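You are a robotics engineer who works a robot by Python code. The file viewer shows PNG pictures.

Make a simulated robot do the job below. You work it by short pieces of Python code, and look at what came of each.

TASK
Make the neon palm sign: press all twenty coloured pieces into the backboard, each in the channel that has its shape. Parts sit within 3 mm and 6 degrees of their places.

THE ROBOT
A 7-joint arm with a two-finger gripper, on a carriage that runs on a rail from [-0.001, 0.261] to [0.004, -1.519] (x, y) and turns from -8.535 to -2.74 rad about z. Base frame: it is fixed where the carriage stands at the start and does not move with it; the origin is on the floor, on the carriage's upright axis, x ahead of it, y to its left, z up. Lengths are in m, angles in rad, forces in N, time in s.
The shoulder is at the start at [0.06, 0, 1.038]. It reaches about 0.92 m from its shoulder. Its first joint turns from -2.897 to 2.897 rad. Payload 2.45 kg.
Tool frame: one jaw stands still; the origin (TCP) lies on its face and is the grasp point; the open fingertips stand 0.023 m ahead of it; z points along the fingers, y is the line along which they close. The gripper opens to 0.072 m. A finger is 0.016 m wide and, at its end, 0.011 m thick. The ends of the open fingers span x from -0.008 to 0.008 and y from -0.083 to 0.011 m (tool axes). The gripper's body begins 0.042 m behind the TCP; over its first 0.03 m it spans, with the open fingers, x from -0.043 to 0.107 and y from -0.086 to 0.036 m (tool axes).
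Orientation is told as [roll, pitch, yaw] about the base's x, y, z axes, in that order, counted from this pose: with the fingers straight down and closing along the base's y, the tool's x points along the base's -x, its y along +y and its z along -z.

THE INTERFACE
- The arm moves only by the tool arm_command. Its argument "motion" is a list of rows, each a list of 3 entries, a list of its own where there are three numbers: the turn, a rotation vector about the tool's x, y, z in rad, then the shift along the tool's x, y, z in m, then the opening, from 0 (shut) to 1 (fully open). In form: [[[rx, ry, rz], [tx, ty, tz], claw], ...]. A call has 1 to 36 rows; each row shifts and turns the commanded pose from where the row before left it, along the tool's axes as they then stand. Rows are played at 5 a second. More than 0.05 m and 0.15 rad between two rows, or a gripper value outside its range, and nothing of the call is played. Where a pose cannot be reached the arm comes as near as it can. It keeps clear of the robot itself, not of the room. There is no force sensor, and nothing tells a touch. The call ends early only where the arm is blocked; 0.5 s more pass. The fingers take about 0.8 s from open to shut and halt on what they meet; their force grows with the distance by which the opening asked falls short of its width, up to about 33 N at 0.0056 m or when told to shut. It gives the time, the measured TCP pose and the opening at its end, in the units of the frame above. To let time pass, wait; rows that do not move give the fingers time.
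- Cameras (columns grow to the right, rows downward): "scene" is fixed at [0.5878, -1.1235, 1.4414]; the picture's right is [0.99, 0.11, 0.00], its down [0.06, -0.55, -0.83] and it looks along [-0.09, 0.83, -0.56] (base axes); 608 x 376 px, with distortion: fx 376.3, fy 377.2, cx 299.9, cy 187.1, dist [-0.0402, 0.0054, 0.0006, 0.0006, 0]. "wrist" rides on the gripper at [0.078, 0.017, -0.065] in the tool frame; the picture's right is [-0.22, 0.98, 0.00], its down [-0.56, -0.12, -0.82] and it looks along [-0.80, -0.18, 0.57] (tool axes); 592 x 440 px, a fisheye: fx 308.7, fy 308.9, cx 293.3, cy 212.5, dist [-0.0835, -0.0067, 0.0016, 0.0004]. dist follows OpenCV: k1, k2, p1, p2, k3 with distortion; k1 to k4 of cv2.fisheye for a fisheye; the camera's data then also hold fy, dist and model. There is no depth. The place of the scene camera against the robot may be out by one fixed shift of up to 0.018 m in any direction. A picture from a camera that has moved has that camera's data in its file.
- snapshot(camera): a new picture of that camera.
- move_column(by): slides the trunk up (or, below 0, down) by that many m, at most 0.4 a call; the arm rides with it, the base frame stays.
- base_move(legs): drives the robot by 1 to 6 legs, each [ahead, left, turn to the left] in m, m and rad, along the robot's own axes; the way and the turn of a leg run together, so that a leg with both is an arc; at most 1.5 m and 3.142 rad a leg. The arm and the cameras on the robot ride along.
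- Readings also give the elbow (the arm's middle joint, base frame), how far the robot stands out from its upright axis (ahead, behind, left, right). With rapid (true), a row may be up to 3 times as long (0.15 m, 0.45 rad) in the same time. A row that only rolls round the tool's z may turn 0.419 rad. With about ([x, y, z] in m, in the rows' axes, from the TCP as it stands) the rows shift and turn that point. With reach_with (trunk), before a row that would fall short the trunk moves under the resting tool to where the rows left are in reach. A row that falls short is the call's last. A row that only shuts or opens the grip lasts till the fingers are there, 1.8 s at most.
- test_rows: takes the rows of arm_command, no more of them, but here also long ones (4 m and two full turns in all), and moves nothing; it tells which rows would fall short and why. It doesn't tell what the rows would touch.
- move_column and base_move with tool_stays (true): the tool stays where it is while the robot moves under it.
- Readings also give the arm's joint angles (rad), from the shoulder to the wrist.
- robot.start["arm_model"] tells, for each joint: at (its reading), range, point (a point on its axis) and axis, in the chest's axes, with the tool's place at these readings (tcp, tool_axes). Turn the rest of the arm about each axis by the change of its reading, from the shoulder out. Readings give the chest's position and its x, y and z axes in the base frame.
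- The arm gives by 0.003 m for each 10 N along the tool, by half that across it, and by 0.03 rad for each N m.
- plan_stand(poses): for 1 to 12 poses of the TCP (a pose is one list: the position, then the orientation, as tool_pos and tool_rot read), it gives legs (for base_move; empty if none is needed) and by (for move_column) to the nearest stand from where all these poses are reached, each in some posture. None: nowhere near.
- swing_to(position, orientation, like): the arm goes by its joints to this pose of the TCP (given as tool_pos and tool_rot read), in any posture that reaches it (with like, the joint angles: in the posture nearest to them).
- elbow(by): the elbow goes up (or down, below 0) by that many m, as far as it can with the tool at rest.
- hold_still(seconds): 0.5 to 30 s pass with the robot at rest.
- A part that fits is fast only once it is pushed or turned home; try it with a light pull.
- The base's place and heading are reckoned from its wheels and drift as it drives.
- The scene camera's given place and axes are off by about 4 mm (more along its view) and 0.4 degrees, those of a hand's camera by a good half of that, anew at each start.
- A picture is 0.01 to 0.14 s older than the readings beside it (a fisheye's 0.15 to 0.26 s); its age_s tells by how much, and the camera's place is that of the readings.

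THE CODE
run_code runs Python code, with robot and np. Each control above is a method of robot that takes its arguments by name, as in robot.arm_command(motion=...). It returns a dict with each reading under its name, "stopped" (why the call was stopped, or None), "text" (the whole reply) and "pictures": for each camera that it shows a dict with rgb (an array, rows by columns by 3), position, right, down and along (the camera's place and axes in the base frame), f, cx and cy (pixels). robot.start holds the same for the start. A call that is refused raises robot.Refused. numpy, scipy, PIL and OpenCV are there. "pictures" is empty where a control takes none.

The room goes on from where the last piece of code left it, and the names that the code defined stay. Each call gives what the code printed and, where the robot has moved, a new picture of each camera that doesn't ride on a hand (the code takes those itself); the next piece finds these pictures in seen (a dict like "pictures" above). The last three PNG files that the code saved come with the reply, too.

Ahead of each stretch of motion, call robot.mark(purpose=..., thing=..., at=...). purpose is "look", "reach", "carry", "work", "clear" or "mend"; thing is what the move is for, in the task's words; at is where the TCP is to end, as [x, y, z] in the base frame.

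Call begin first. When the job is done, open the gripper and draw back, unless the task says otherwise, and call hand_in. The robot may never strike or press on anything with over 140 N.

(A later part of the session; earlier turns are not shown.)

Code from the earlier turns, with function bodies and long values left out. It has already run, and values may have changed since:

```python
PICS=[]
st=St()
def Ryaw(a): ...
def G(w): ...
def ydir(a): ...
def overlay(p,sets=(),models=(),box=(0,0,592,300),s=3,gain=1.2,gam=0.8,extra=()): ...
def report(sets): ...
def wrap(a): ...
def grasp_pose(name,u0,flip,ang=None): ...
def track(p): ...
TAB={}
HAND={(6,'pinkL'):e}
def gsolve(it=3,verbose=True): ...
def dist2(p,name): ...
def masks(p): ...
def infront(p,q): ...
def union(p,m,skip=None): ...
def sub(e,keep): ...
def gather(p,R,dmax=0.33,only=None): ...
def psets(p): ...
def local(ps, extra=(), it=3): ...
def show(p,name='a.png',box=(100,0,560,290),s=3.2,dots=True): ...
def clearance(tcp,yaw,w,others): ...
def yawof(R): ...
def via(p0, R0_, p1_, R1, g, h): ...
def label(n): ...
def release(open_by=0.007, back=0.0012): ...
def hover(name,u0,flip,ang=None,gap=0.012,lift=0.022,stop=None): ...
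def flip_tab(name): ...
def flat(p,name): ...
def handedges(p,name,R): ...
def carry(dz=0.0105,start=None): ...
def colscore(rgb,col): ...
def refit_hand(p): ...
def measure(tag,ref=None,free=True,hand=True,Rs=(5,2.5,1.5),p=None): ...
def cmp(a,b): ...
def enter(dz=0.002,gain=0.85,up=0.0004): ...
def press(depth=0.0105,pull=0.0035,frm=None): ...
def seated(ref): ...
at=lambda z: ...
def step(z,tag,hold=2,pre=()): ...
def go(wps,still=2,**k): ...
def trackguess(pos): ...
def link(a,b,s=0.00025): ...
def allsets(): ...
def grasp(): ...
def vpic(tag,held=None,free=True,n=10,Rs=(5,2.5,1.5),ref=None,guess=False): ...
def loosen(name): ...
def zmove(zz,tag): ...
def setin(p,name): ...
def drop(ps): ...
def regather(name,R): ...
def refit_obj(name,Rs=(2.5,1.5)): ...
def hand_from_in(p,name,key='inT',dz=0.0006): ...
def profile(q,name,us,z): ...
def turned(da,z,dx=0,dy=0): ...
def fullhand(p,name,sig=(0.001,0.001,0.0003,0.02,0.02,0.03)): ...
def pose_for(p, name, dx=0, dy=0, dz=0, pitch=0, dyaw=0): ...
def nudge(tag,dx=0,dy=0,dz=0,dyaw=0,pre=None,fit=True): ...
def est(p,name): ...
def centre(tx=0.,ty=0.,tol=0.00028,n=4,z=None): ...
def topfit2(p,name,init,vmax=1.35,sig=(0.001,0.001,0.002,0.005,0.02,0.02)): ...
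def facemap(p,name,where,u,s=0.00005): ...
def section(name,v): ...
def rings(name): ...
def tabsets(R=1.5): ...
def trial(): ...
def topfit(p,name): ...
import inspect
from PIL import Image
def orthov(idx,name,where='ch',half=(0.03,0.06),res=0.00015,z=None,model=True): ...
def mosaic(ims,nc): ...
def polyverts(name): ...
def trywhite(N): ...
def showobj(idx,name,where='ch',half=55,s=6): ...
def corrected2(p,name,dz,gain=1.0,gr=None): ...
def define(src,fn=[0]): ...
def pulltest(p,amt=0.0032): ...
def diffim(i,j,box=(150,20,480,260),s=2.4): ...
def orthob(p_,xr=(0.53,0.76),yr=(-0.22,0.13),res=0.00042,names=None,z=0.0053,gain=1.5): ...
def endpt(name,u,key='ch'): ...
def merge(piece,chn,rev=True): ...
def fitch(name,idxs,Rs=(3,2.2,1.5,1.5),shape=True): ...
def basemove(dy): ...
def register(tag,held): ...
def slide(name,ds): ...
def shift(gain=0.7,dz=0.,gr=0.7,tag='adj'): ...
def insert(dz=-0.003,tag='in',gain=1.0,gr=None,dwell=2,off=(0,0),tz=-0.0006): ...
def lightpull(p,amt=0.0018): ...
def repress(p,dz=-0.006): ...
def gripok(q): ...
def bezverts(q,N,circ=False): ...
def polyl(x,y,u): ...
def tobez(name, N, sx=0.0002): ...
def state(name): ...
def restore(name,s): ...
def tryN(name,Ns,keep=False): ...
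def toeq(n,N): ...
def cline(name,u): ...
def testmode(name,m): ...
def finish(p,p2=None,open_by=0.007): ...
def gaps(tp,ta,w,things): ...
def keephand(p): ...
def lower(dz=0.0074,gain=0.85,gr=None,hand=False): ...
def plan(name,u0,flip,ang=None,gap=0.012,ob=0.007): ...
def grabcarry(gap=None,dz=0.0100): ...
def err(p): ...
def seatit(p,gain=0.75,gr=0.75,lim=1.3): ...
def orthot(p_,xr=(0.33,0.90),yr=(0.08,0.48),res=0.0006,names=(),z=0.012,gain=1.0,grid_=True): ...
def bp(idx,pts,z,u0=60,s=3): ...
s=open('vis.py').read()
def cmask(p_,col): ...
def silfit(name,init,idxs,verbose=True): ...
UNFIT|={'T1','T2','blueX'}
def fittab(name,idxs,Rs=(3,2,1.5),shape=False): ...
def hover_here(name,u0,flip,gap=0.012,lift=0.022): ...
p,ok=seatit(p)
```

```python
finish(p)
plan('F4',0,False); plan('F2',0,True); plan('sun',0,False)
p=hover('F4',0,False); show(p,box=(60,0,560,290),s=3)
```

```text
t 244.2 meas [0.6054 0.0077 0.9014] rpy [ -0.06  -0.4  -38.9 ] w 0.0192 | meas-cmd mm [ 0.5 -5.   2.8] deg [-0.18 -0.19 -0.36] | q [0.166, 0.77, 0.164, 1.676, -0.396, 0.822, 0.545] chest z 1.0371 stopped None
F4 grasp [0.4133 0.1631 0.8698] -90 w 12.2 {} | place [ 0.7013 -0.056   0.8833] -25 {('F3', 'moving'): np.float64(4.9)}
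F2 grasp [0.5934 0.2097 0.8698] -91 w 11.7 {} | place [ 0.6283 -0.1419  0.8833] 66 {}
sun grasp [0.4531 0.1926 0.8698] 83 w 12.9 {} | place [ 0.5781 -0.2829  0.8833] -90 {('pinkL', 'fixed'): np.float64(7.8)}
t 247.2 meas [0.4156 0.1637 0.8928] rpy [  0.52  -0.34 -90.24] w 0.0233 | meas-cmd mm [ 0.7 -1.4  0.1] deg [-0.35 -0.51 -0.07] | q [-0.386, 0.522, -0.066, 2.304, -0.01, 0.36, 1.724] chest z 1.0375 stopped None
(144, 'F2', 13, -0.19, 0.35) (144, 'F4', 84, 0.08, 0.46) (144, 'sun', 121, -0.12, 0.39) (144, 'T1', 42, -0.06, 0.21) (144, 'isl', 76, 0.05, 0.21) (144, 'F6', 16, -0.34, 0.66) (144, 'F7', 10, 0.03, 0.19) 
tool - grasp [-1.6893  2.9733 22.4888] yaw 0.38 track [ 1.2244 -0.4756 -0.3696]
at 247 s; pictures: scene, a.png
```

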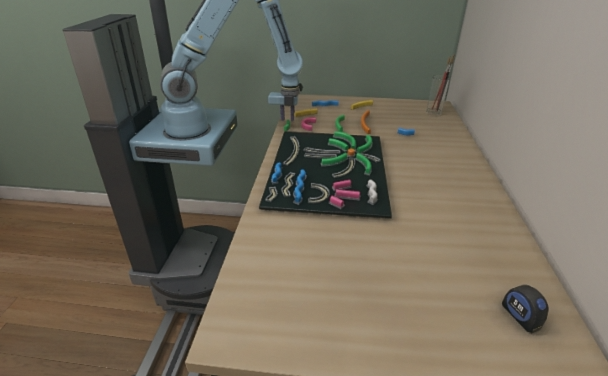

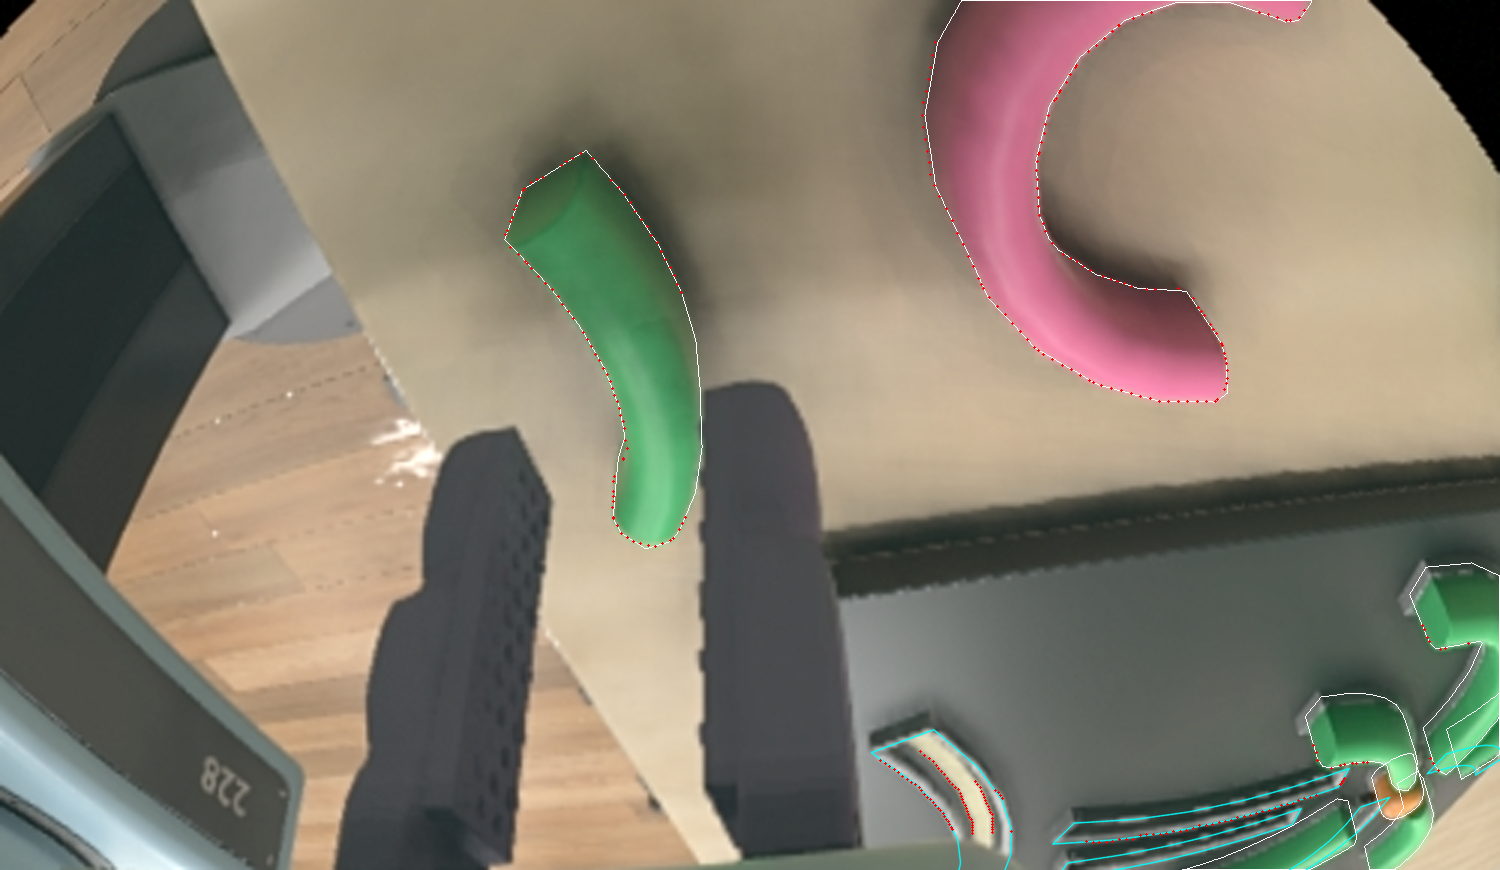

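```python
p=grabcarry()
```

```text
t 248.9 meas [0.4145 0.1611 0.8698] rpy [ -0.17   0.06 -90.7 ] w 0.0115 | meas-cmd mm [ 1.3 -3.1 -0.4] deg [-0.31 -0.34 -0.16] | q [-0.36, 0.583, -0.042, 2.309, 0.028, 0.291, 1.723] chest z 1.0375 stopped None
(145, 'sun', 137, -0.08, 0.38) (145, 'T1', 36, -0.02, 0.18) (145, 'F6', 13, -0.05, 0.46) (145, 'F7', 7, 0.15, 0.33) (145, 'flat', 4, 0.01, 0.01) (145, 'F4', 43, -0.1, 0.27) (145, 'link', 6, -0.58, 1.29) 
hand [  0.1496  -5.906  -30.0102   2.9041  -1.0022  14.4317] sd [0.1138 0.1174 0.137  3.9314 1.8785 4.9486] planned [ -0.0007  -6.1838 -31.       0.       0.       5.2264]
t 252.6 meas [ 0.7011 -0.0575  0.8938] rpy [  0.06  -0.29 -25.67] w 0.0115 | meas-cmd mm [-0.1 -4.   1.1] deg [ 0.05 -0.41 -0.25] | q [0.255, 1.004, 0.215, 1.18, -0.534, 1.145, 0.11] chest z 1.0376 stopped None
in-hand change [-0.2 -0.1  0.   0.2 -0.9 -2.5]
(146, 'F4', 30, -0.02, 0.08) (146, 'F4', 48, -0.05, 0.3) 
piece in channel mm [ 0.96 -1.19 11.54] deg [ 0.17 -0.34 -0.42] track [ 0.5 -3.7  1.2] hand [  0.   -6.  -30.    3.2  -1.8  12. ] n 723
with the first in-hand pose [array([ 1.11, -1.11, 11.51]), array([ 0.16, -0.29, -0.28])]
at 253 s; pictures: scene, a.png
```

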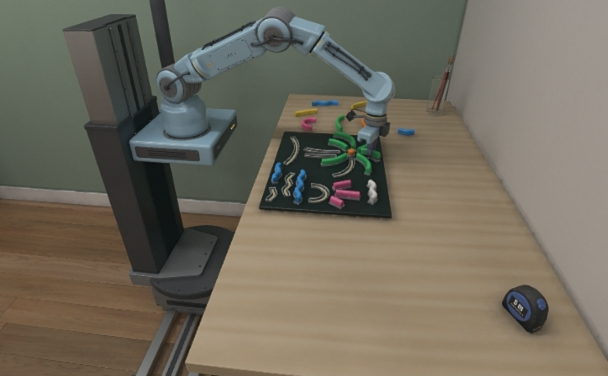

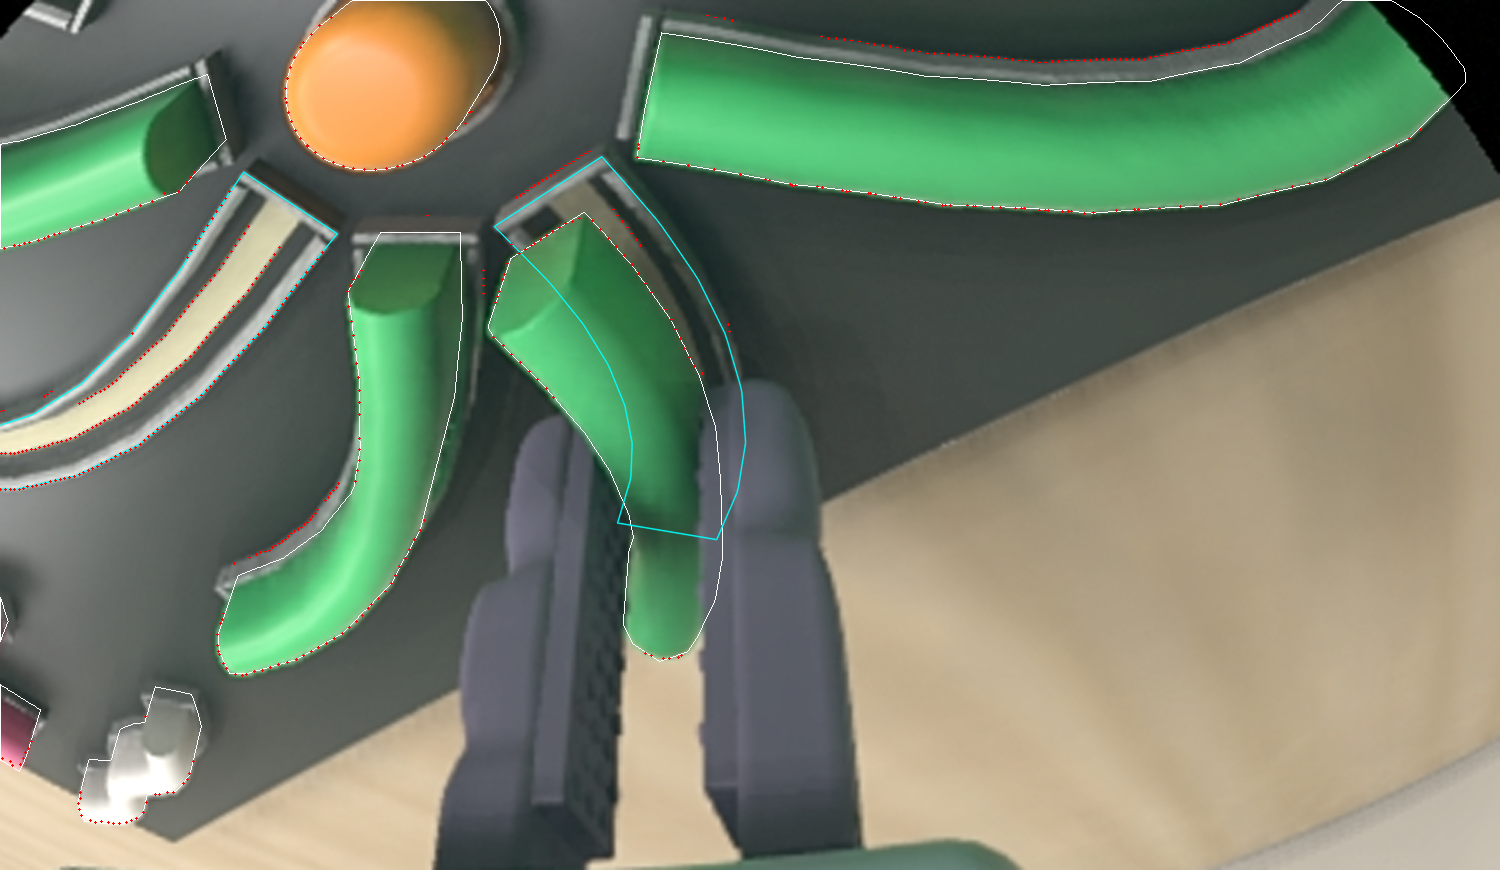

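```python
p=lower(0.0074,0.72,0.7)
p,ok=seatit(p)
```

```text
t 253.5 meas [ 0.702  -0.0548  0.89  ] rpy [ -0.29   0.11 -24.98] w 0.0115 | meas-cmd mm [ 0.9 -2.4  0.7] deg [-0.07 -0.17  0.14] | q [0.25, 1.012, 0.215, 1.176, -0.538, 1.15, 0.105] chest z 1.0376 stopped None
(147, 'F4', 22, -0.04, 0.06) 
piece in channel mm [-0.15  0.92  8.05] deg [-0.1   0.03  0.08] track [ 0.8 -2.4  1. ] hand [  0.   -6.  -30.    3.2  -1.8  12. ] n 686
t 255.0 meas [ 0.7012 -0.0577  0.8835] rpy [ -0.11   0.23 -25.1 ] w 0.0115 | meas-cmd mm [ 0.3 -4.6  4.1] deg [ 0.13 -0.13  0.02] | q [0.253, 1.021, 0.215, 1.178, -0.532, 1.136, 0.106] chest z 1.0387 stopped None
(148, 'F4', 21, 0.01, 0.08) 
piece in channel mm [-0.01 -0.07  0.97] deg [0.13 0.06 0.08] track [ 0.6 -2.7  3.9] hand [  0.   -6.  -30.    3.2  -1.8  12. ] n 696
148 in_F4 [-0.01  0.02  1.05  2.21 -0.35  3.79] sd [ 0.7  0.3  0.7  5.  10.5  6.9] n 18 res -0.0 0.18
        +end z 1.1 -end z 1.0  +end y 0.15 -end y -0.10
t 255.9 meas [ 0.7012 -0.0577  0.8836] rpy [ -0.11   0.23 -25.1 ] w 0.0115 | meas-cmd mm [ 0.3 -4.6 -2.1] deg [ 0.13 -0.13  0.02] | q [0.253, 1.018, 0.215, 1.183, -0.531, 1.133, 0.108] chest z 1.0385 stopped None
(149, 'F4', 22, -0.0, 0.07) 
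piece in channel mm [-0.02 -0.08  0.97] deg [0.1  0.05 0.12] track [ 0.6 -2.7 -2.4] hand [  0.   -6.  -30.    3.2  -1.8  12. ] n 691
MOVED [-0.01 -0.01  0.01]
FAST
at 256 s; pictures: scene
```

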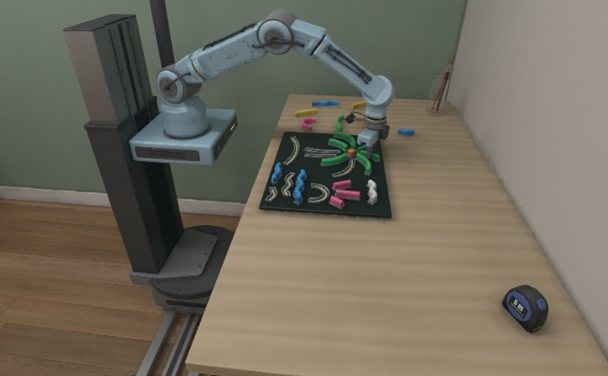

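```python
finish(p,open_by=0.006)
p=hover('F2',0,True); show(p,box=(60,0,560,290),s=3)
```

```text
t 257.3 meas [ 0.7006 -0.0569  0.8983] rpy [ -0.11   0.11 -25.1 ] w 0.0184 | meas-cmd mm [-0.8 -4.9  0.4] deg [ 0.08 -0.24  0.02] | q [0.251, 0.997, 0.213, 1.18, -0.534, 1.161, 0.096] chest z 1.0378 stopped None
t 260.8 meas [0.5933 0.2102 0.8938] rpy [  0.17  -0.06 -90.99] w 0.0238 | meas-cmd mm [-1.5 -1.3  1.1] deg [-0.06 -0.17 -0.22] | q [-0.34, 0.796, -0.047, 1.632, -0.169, 0.829, 1.627] chest z 1.0374 stopped None
(150, 'isl', 86, 0.11, 0.37) (150, 'F2', 66, -0.23, 0.41) (150, 'sun', 145, -0.07, 0.35) (150, 'T2', 30, 0.59, 0.88) (150, 'F5', 19, 0.16, 0.44) 
tool - grasp [-0.2724  2.0685 23.6889] yaw -0.24 track [ 0.6473 -1.5997  0.7776]
at 261 s; pictures: scene, a.png
```

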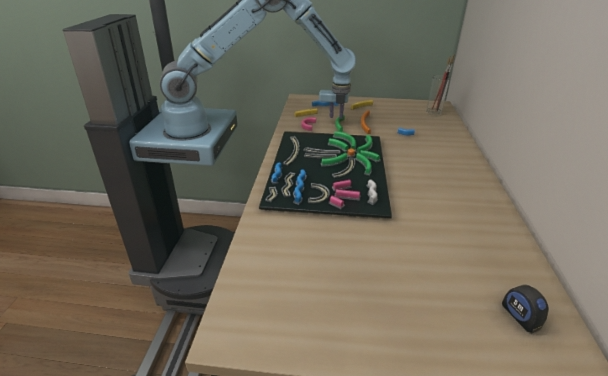

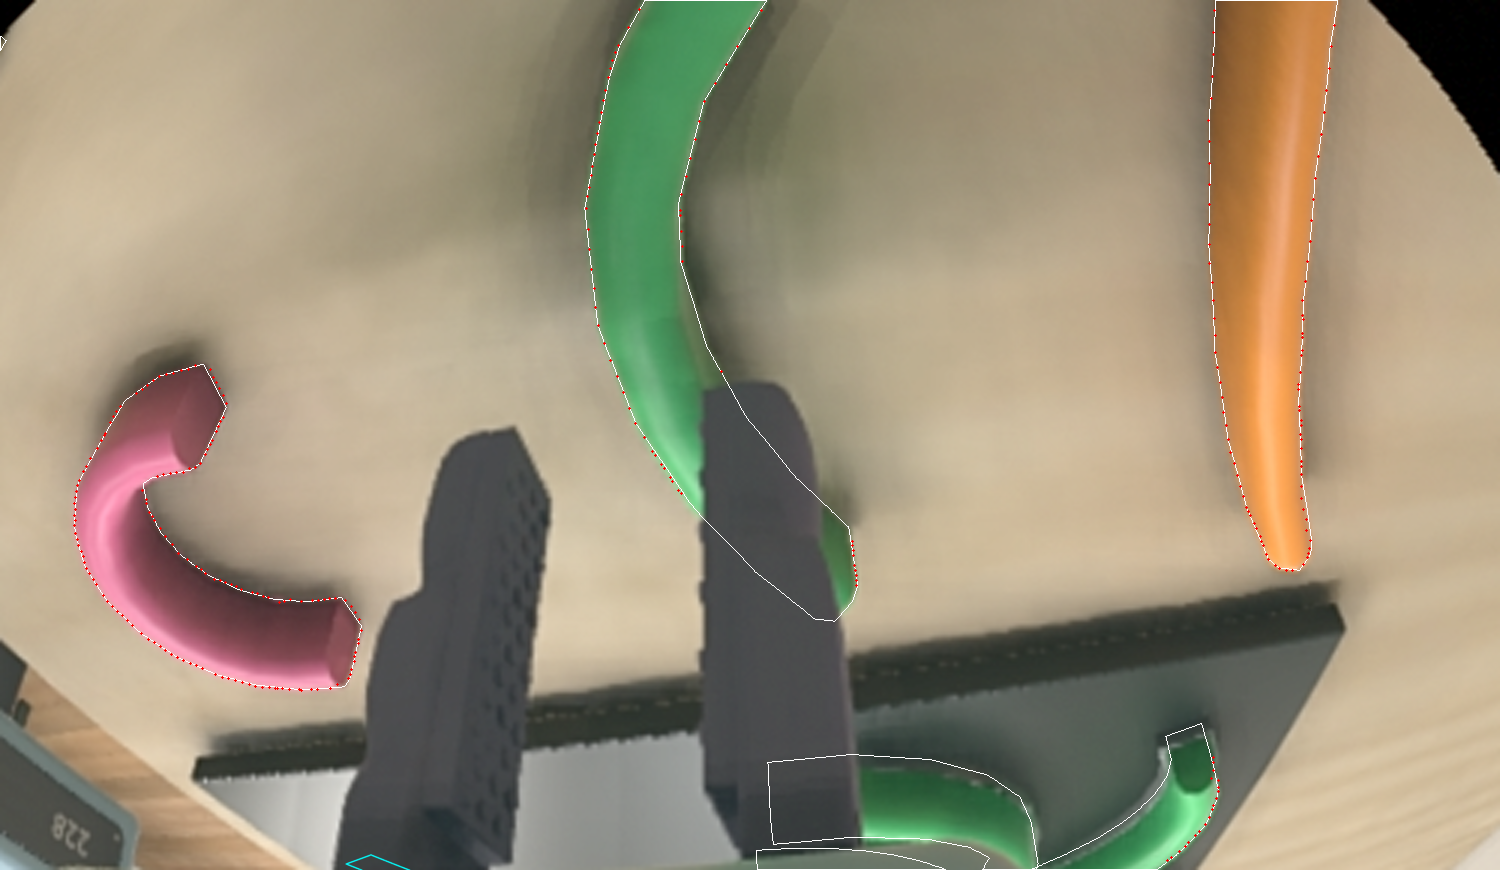

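```python
p=grabcarry()
```

```text
t 262.4 meas [0.5952 0.2095 0.8684] rpy [  0.06  -0.06 -90.99] w 0.0109 | meas-cmd mm [ 1.4 -2.1 -0.6] deg [-0.12 -0.31 -0.46] | q [-0.342, 0.84, -0.047, 1.632, -0.15, 0.778, 1.639] chest z 1.0374 stopped None
(151, 'isl', 83, 0.1, 0.31) (151, 'sun', 145, -0.04, 0.3) (151, 'T2', 19, 0.09, 0.89) (151, 'F5', 16, 0.02, 0.36) (151, 'flat', 4, 0.01, 0.01) (151, 'F2', 64, -0.14, 0.39) (151, 'link', 6, 0.22, 2.17) 
hand [    1.6183    -6.7657   -29.9132    -2.9806    -6.378  -3137.0425] sd [0.1684 0.0615 0.0794 2.0367 4.3662 1.3572] planned [    0.0025    -6.8291   -31.         0.         0.     -3134.7277]
t 268.5 meas [ 0.6256 -0.1434  0.8918] rpy [ 0.    0.06 66.12] w 0.0109 | meas-cmd mm [-1.3 -2.8  0.1] deg [-0.25 -0.15 -0.34] | q [0.632, 0.951, 0.559, 1.454, -0.866, 1.059, -1.349] chest z 1.0379 stopped None
in-hand change [-0.7  0.2  0.1  0.5  0.3 -4.3]
(152, 'F2', 26, 0.02, 0.22) (152, 'F2', 72, -0.25, 0.41) 
piece in channel mm [ 1.54 -1.19  9.19] deg [ 0.16 -0.15 -0.67] track [-0.8 -2.9 -0.4] hand [    0.9    -6.5   -29.8    -2.5    -6.  -3141.6] n 866
with the first in-hand pose [array([ 0.82, -0.94,  9.06]), array([ 0.18, -0.16, -0.41])]
at 269 s; pictures: scene, a.png
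```

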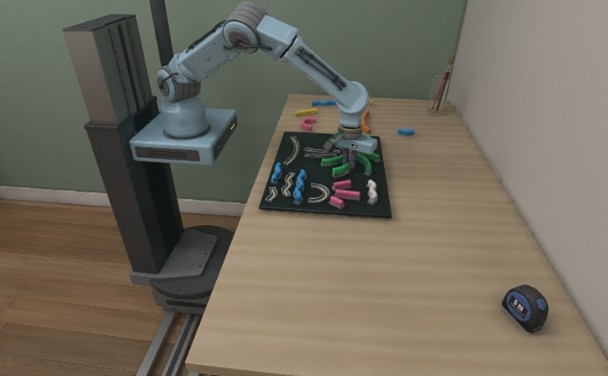

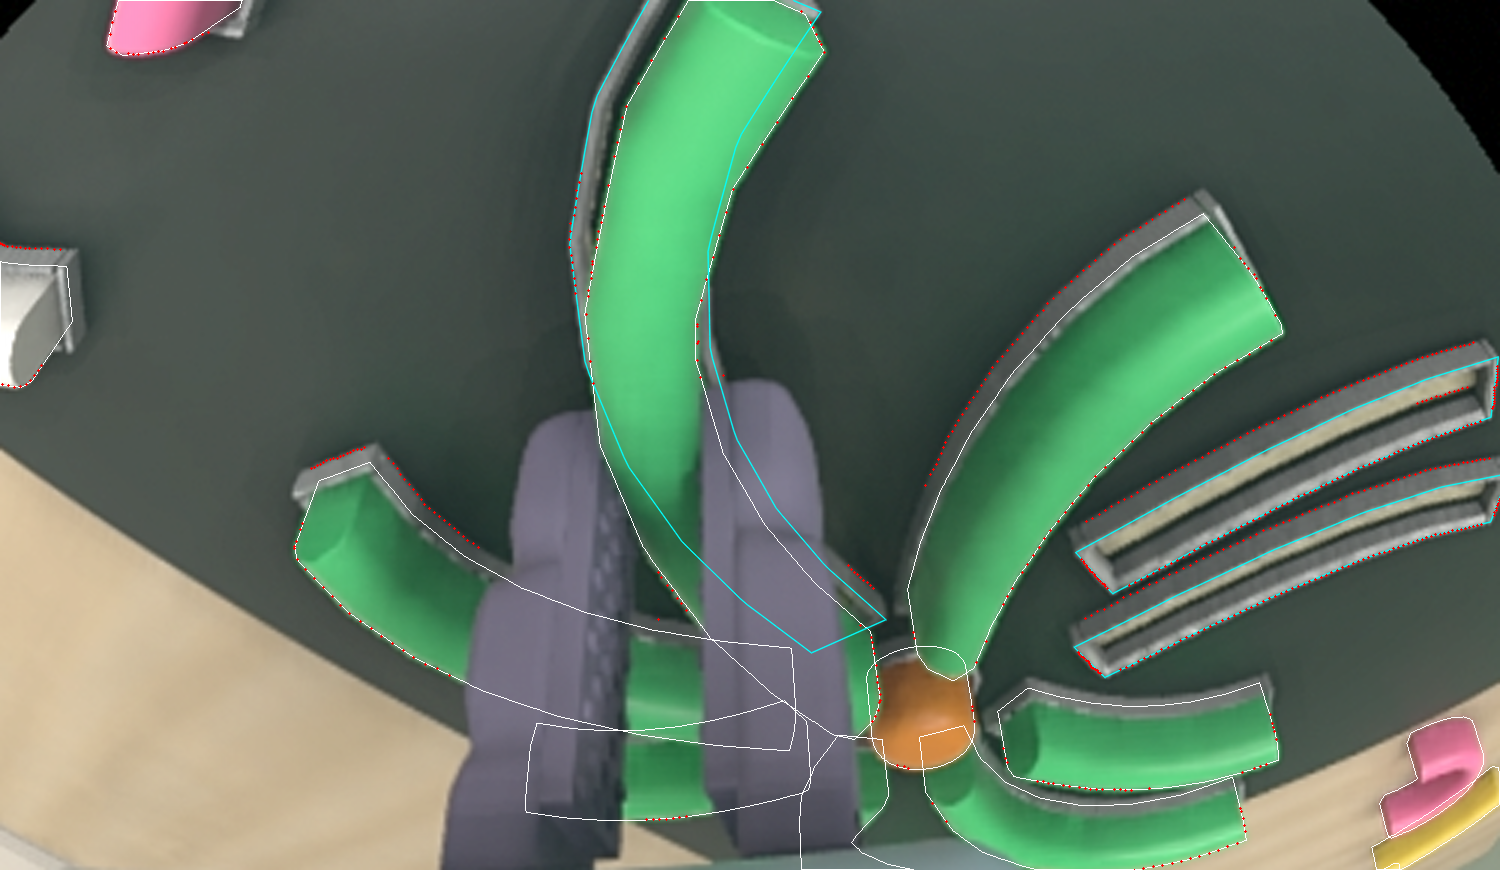

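```python
def endview(name,idxs,boxes,hyps,s=9):
    ims=[]; hh=V['hand_'+name].copy()
    for i in idxs:
        for box in boxes:
            ex=[]
            for h,col in zip(hyps,((255,0,0),(255,255,0))):
                V['hand_'+name]=h.copy(); f,_=piece_proj(PICS[i],name,'hand'); vv=np.linspace(-2,2,41)
                for u in (-1,1): ex.append((f(np.c_[u+0*vv,vv,1+0*vv]),col))
            ims.append(overlay(PICS[i],(),(),box,s,1.4,0.8,ex))
    V['hand_'+name]=hh; return mosaic(ims,len(boxes))
i=s.find('def piece_proj'); print(s[i:i+900])
Image.fromarray(endview('F2',(151,152),((275,0,355,45),(315,185,395,255)),(st.cur['h0'],V['hand_F2']))).save('a.png')
```

```text
(name, uvk)
    allp=np.vstack(polys); lo=np.floor(np.maximum(allp.min(0)-6
at 269 s; pictures: a.png
```

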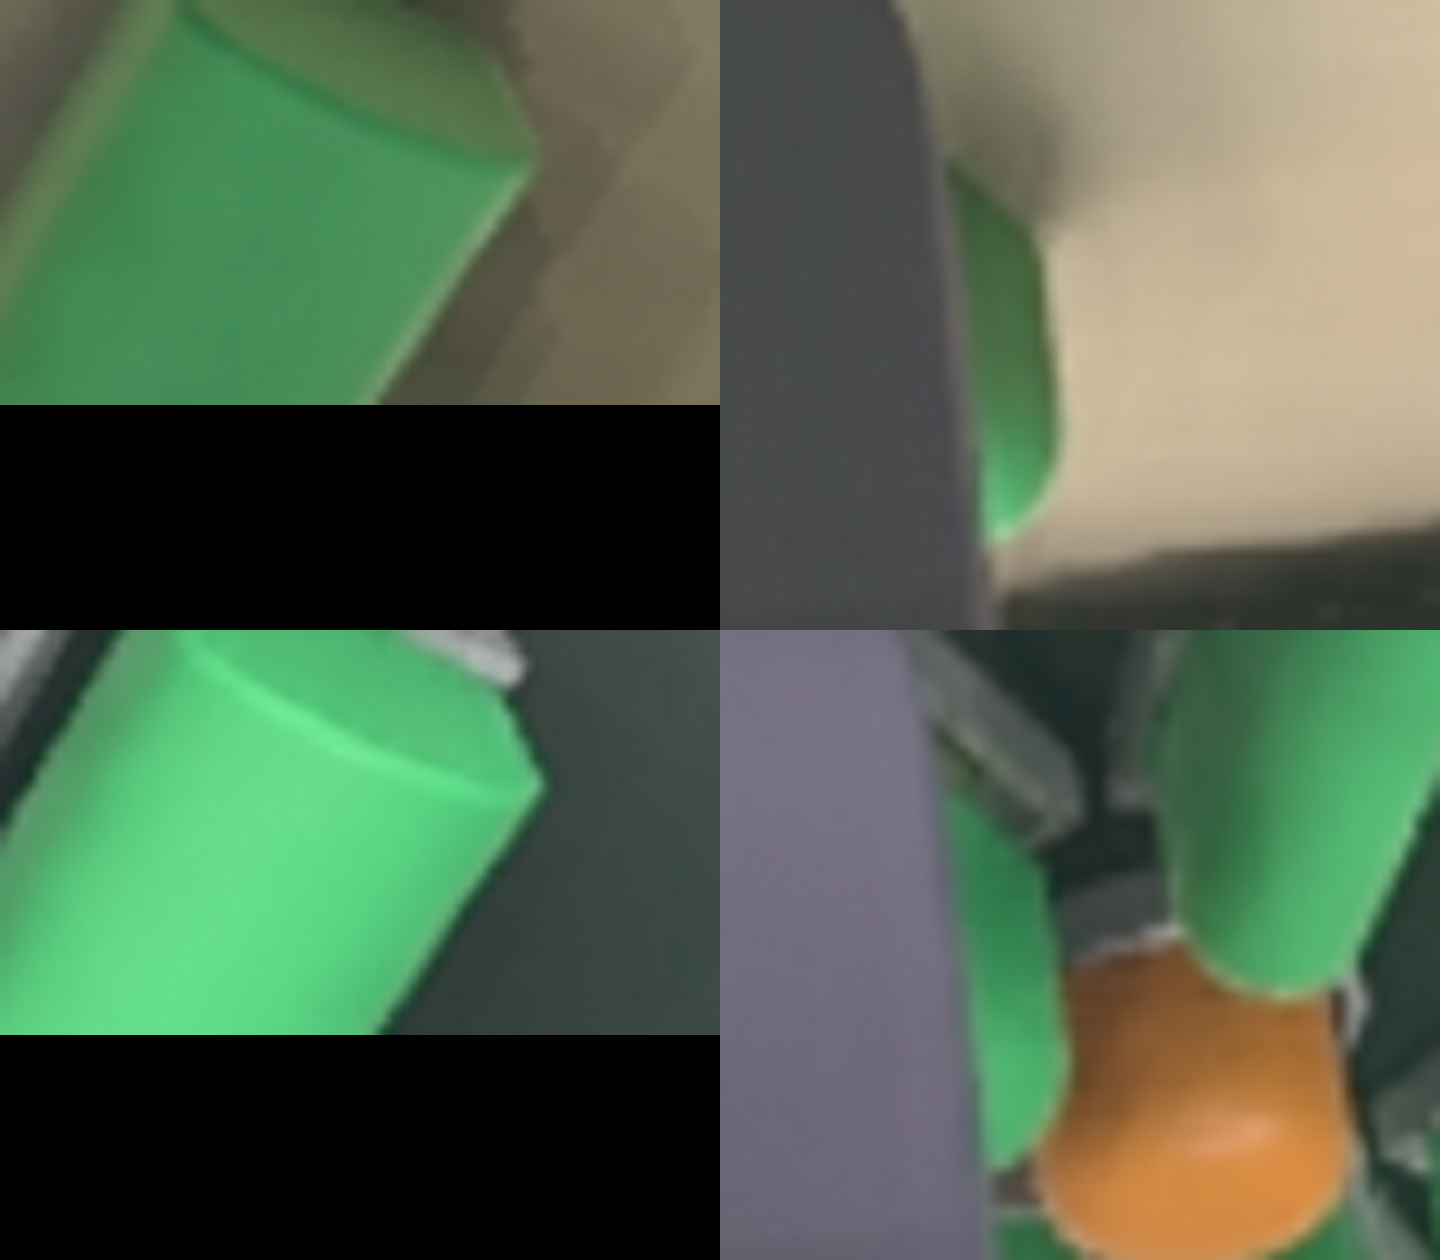

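```python
define(inspect.getsource(endview).replace("f(np.c_[u+0*vv,vv,1+0*vv])","f(piece_pts(name,np.c_[u+0*vv,vv,1+0*vv]))"))
Image.fromarray(endview('F2',(151,152),((275,0,355,45),(315,195,395,255)),(st.cur['h0'],V['hand_F2']))).save('a.png')
```

```text
at 269 s; pictures: a.png
```

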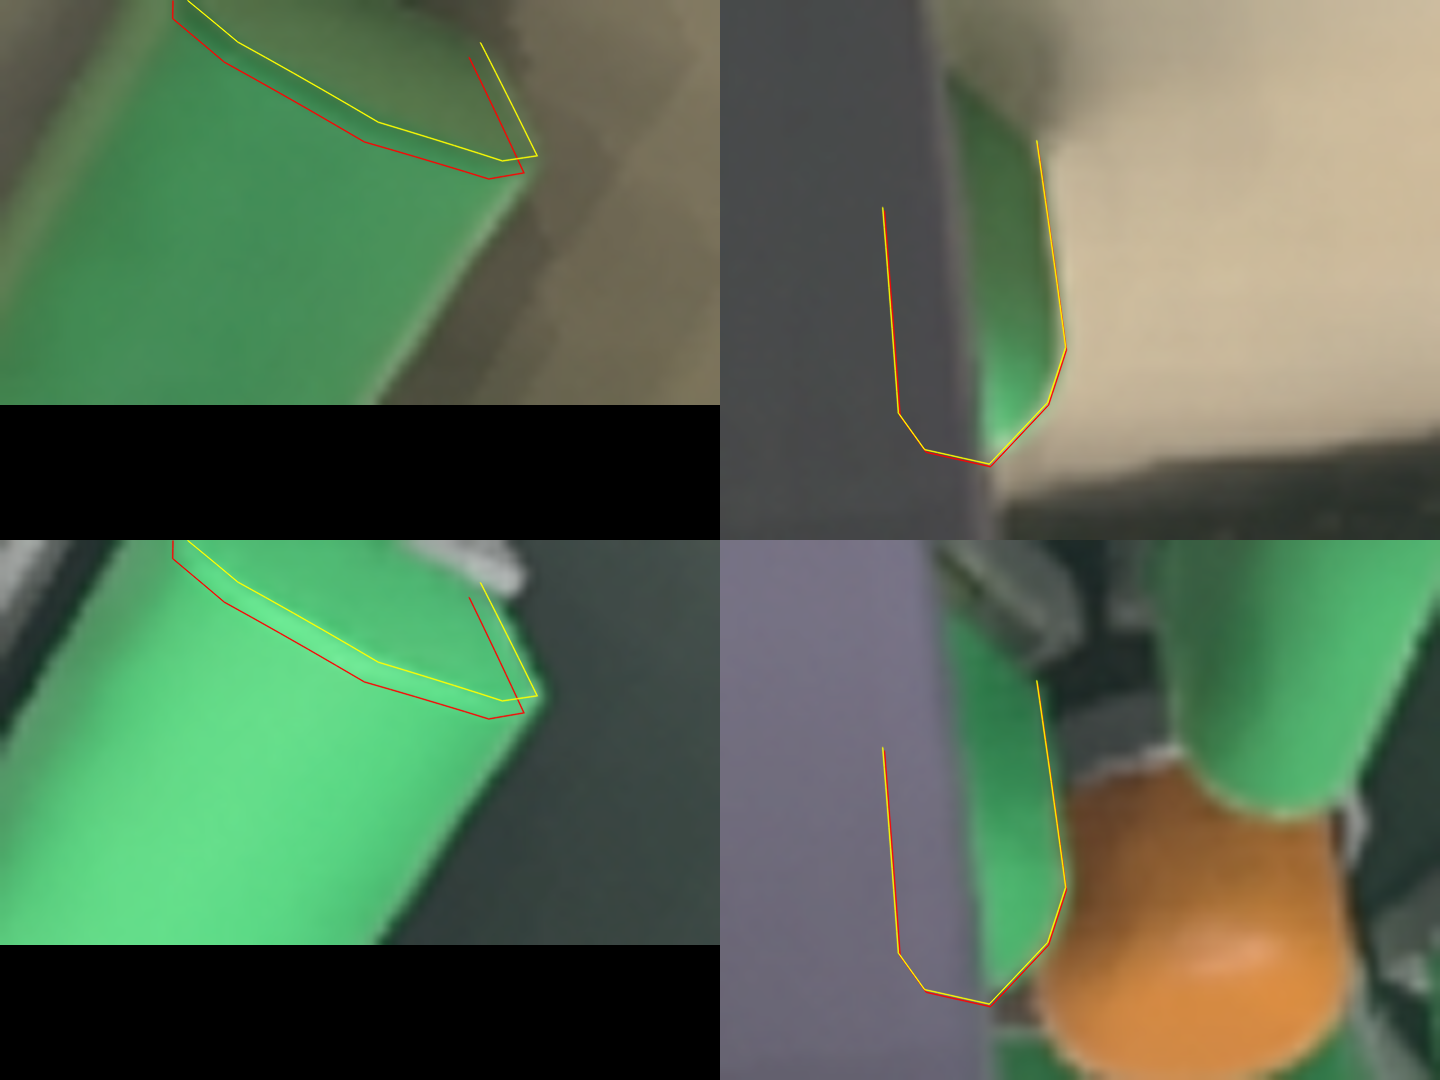

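```python
HAND.pop((151,'F2'),None)
p=lower(0.0074,0.75,0.8)
p,ok=seatit(p)
```

```text
t 269.4 meas [ 0.6263 -0.1437  0.8904] rpy [ 0.    0.   66.63] w 0.0109 | meas-cmd mm [-1.9 -3.7  0.3] deg [-0.35 -0.25 -0.37] | q [0.63, 0.953, 0.559, 1.449, -0.867, 1.061, -1.358] chest z 1.0379 stopped None
(153, 'F2', 20, -0.02, 0.17) 
piece in channel mm [ 1.36 -0.31  8.14] deg [ 0.18 -0.14 -0.18] track [-1.2 -3.8  0.2] hand [    0.9    -6.5   -29.8    -2.5    -6.  -3141.6] n 800
NOT CENTRED 1.3944160972014155 0.19634030796359495
at 269 s; pictures: scene
```

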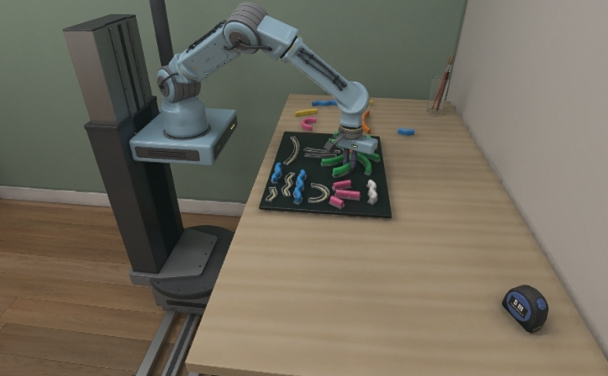

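```python
p,ok=seatit(p,gain=0.68,gr=0.5,lim=1.6)
```

```text
t 270.9 meas [ 0.6288 -0.1438  0.8834] rpy [ 0.   -0.17 66.92] w 0.0109 | meas-cmd mm [ 0.1 -4.5  4.2] deg [-0.29 -0.37 -0.17] | q [0.628, 0.967, 0.557, 1.449, -0.867, 1.047, -1.356] chest z 1.038 stopped None
(154, 'F2', 26, 0.04, 0.18) 
piece in channel mm [0.04 0.09 0.68] deg [0.14 0.11 0.15] track [-1.  -3.5  3.6] hand [    0.9    -6.5   -29.8    -2.5    -6.  -3141.6] n 755
154 in_F2 [0.21 0.09 1.16 2.78 3.08 1.04] sd [0.2 0.1 0.2 4.8 4.8 1.4] n 48 res -0.04 0.36
        +end z 1.0 -end z 1.4  +end y 0.16 -end y 0.03
t 271.8 meas [ 0.6289 -0.1438  0.8834] rpy [ 0.11 -0.17 66.92] w 0.0109 | meas-cmd mm [ 0.2 -4.5 -1.8] deg [-0.25 -0.26 -0.17] | q [0.628, 0.965, 0.557, 1.449, -0.866, 1.049, -1.358] chest z 1.0378 stopped None
(155, 'F2', 26, 0.02, 0.19) 
piece in channel mm [-0.03  0.09  0.72] deg [0.1  0.08 0.16] track [-0.9 -3.5 -2.4] hand [    0.9    -6.5   -29.8    -2.5    -6.  -3141.6] n 755
MOVED [-0.07  0.    0.05]
t 272.7 meas [ 0.6289 -0.1438  0.8834] rpy [ 0.11 -0.17 66.92] w 0.0109 | meas-cmd mm [ 0.2 -4.5  4.9] deg [-0.25 -0.26 -0.17] | q [0.627, 0.969, 0.555, 1.445, -0.866, 1.051, -1.36] chest z 1.0384 stopped None
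(156, 'F2', 26, 0.06, 0.17) 
piece in channel mm [-0.02  0.12  0.72] deg [0.1  0.06 0.14] track [-0.9 -3.5  4.4] hand [    0.9    -6.5   -29.8    -2.5    -6.  -3141.6] n 746
MOVED [ 0.    0.03 -0.01]
FAST
at 273 s; pictures: scene
```

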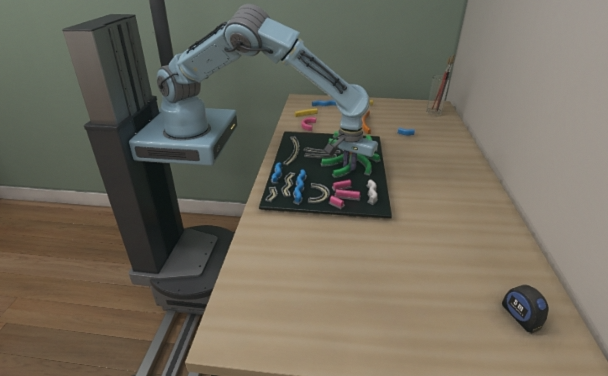

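```python
finish(p)
plan('sun',1/12,False); plan('sun',-1/12,False)
p=hover('sun',-1/12,False); show(p,box=(60,0,560,290),s=3)
```

```text
t 274.6 meas [ 0.627  -0.1426  0.8986] rpy [ 0.11 -0.17 66.92] w 0.0188 | meas-cmd mm [-0.6 -3.8  1.2] deg [-0.25 -0.26 -0.17] | q [0.632, 0.942, 0.56, 1.449, -0.859, 1.073, -1.375] chest z 1.0389 stopped None
sun grasp [0.4547 0.1985 0.8698] 75 w 12.5 {} | place [ 0.5772 -0.2889  0.8833] -98 {('pinkL', 'fixed'): np.float64(8.3)}
sun grasp [0.4532 0.1865 0.8698] 91 w 12.5 {} | place [ 0.5772 -0.2769  0.8833] -81 {('pinkL', 'fixed'): np.float64(8.3), ('pinkM', 'fixed'): np.float64(9.1)}
t 277.6 meas [0.4495 0.1842 0.892 ] rpy [-0.46  0.06 91.21] w 0.0239 | meas-cmd mm [-0.7 -3.2 -0.2] deg [-0.05 -0.46 -0.05] | q [0.134, 0.67, 0.634, 2.175, -0.969, 0.625, -0.648] chest z 1.0388 stopped None
(157, 'isl', 90, -0.08, 0.16) (157, 'sun', 121, 0.03, 0.32) (157, 'T2', 57, -0.05, 0.26) 
tool - grasp [-1.6569  4.1361 21.8257] yaw -0.26 track [-1.0687 -2.6259 -0.6101]
at 278 s; pictures: scene, a.png
```

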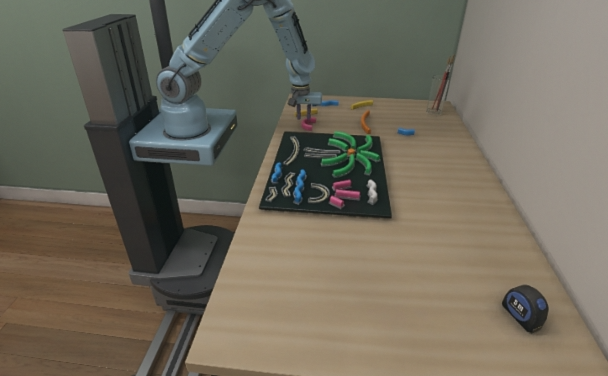

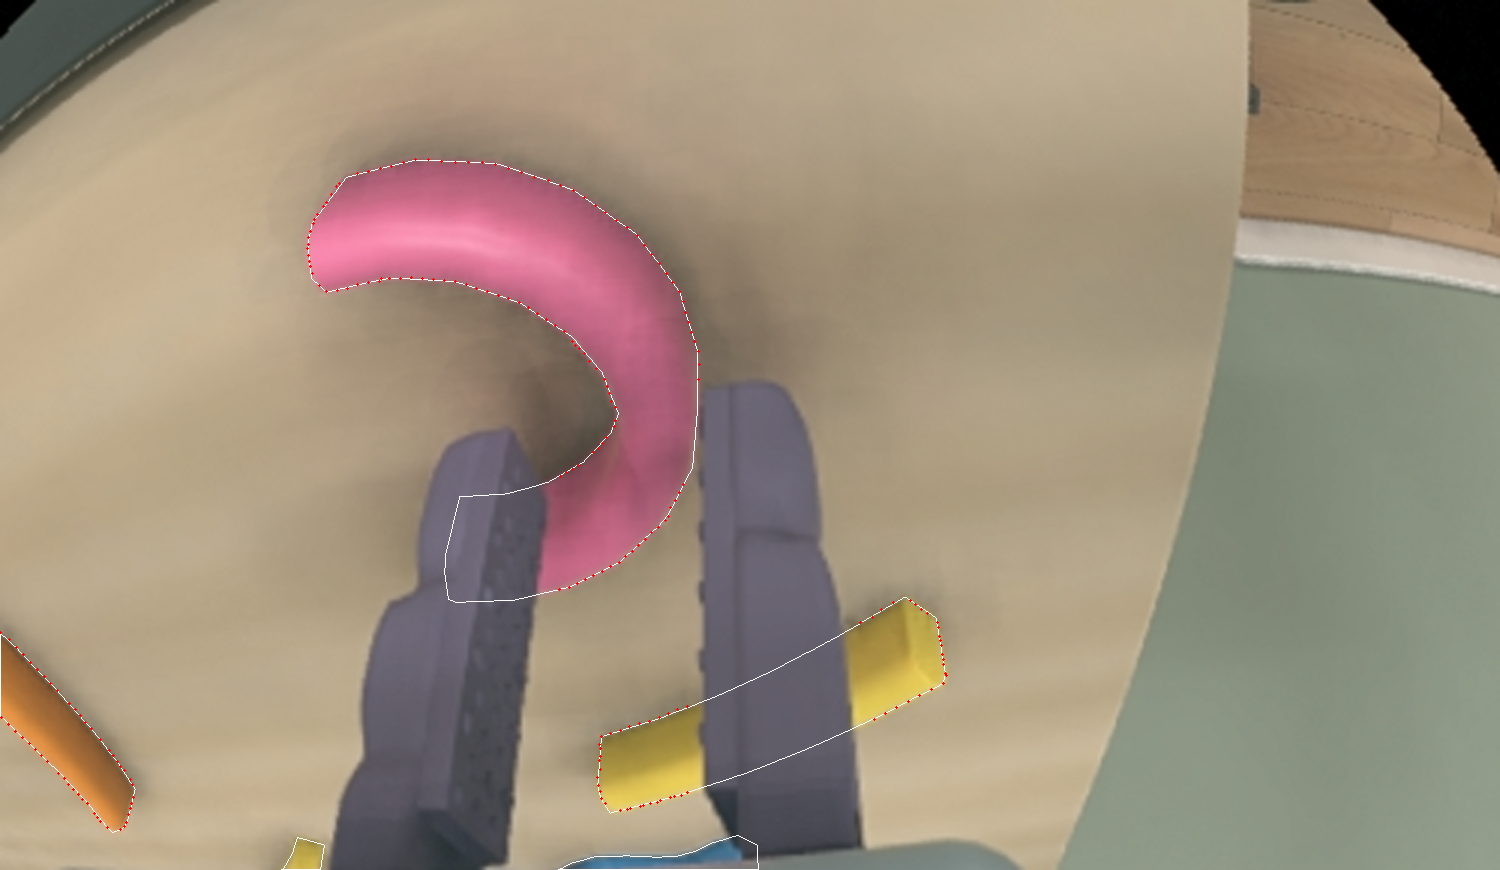

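```python
p=grabcarry()
```

```text
t 279.3 meas [0.4516 0.1859 0.8699] rpy [ 0.34 -0.17 91.39] w 0.012 | meas-cmd mm [-1.7 -3.2 -0.5] deg [-0.11 -0.21 -0.14] | q [0.105, 0.721, 0.593, 2.162, -0.997, 0.588, -0.613] chest z 1.0388 stopped None
(158, 'isl', 75, -0.04, 0.12) (158, 'T2', 35, -0.12, 0.33) (158, 'flat', 4, 0.01, 0.01) (158, 'sun', 97, 0.01, 0.33) (158, 'link', 6, 0.2, 0.37) 
hand [   5.2525   -6.2007  -31.0262   -2.6203    1.1094 -131.3273] sd [0.0773 0.0677 0.118  1.754  1.6014 1.9086] planned [   5.2297   -6.3297  -31.        0.        0.     -145.8617]
t 285.8 meas [ 0.5765 -0.2781  0.8944] rpy [  0.4   -0.17 -82.51] w 0.012 | meas-cmd mm [-1.6 -4.3  1. ] deg [-0.06 -0.27 -0.19] | q [0.548, 0.897, 0.002, 1.4, -0.255, 0.977, 0.616] chest z 1.0393 stopped None
in-hand change [-0.1  0.1  0.1 -4.3  0.8 -2.6]
(159, 'sun', 35, 0.15, 0.22) (159, 'sun', 98, -0.04, 0.22) 
piece in channel mm [ 0.11  0.05 10.96] deg [ 0.09  0.15 -0.44] track [-0.7 -3.3  0.9] hand [   5.2   -6.1  -30.9   -6.9    1.9 -133.9] n 714
with the first in-hand pose [array([ 0.18, -0.03, 10.88]), array([ 0.34,  0.12, -0.29])]
at 286 s; pictures: scene, a.png
```

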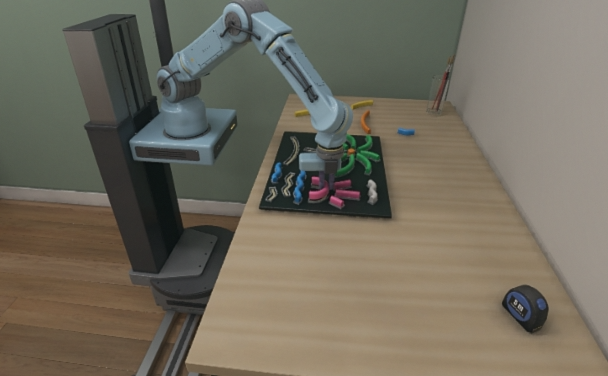

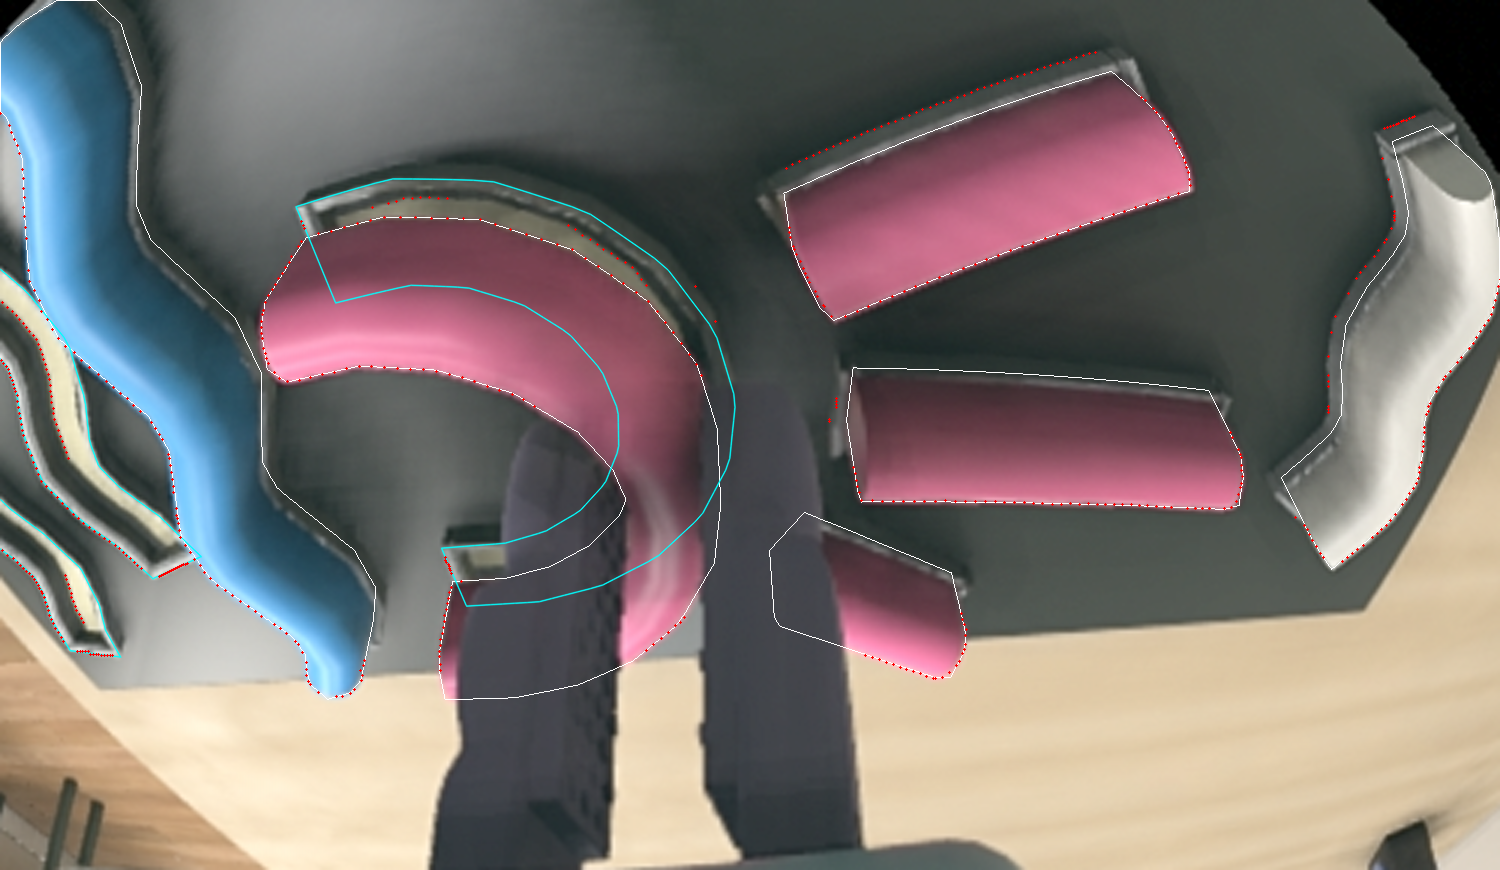

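```python
p=lower(0.0074,0.7,0.8)
p,ok=seatit(p)
```

```text
t 286.7 meas [ 0.5763 -0.2778  0.8923] rpy [  0.4   -0.17 -82.51] w 0.012 | meas-cmd mm [-1.8 -4.2  1.8] deg [ 0.06 -0.34 -0.54] | q [0.548, 0.901, 0.002, 1.4, -0.253, 0.972, 0.618] chest z 1.0393 stopped None
(160, 'sun', 11, 0.12, 0.14) 
piece in channel mm [-0.18  0.11  7.74] deg [ 0.09  0.19 -0.43] track [-0.6 -3.2  0.6] hand [   5.2   -6.1  -30.9   -6.9    1.9 -133.9] n 605
t 288.2 meas [ 0.5771 -0.2775  0.8839] rpy [  0.4   -0.52 -82.1 ] w 0.012 | meas-cmd mm [-0.9 -3.9  3.5] deg [-0.14 -0.45 -0.46] | q [0.545, 0.911, -0.002, 1.405, -0.253, 0.951, 0.62] chest z 1.0394 stopped None

piece in channel mm [ 0.26 -0.09  0.7 ] deg [ 0.07 -0.26  0.11] track [-0.8 -3.3  3.6] hand [   5.2   -6.1  -30.9   -6.9    1.9 -133.9] n 565
161 in_sun [0.03 0.11 0.91 2.29 1.64 0.4 ] sd [0.3 0.2 0.3 4.1 8.2 3.9] n 54 res 0.01 0.2
        +end z 0.8 -end z 1.0  +end y 0.14 -end y 0.09
t 289.1 meas [ 0.5771 -0.2775  0.8839] rpy [  0.4  -0.4 -82.1] w 0.012 | meas-cmd mm [-0.9 -3.9 -2.5] deg [-0.02 -0.44 -0.46] | q [0.545, 0.909, -0.002, 1.405, -0.253, 0.953, 0.62] chest z 1.0393 stopped None

piece in channel mm [ 0.26 -0.08  0.7 ] deg [ 0.01 -0.21  0.1 ] track [-0.8 -3.4 -2.4] hand [   5.2   -6.1  -30.9   -6.9    1.9 -133.9] n 560
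MOVED [0.01 0.01 0.  ]
FAST
at 289 s; pictures: scene
```

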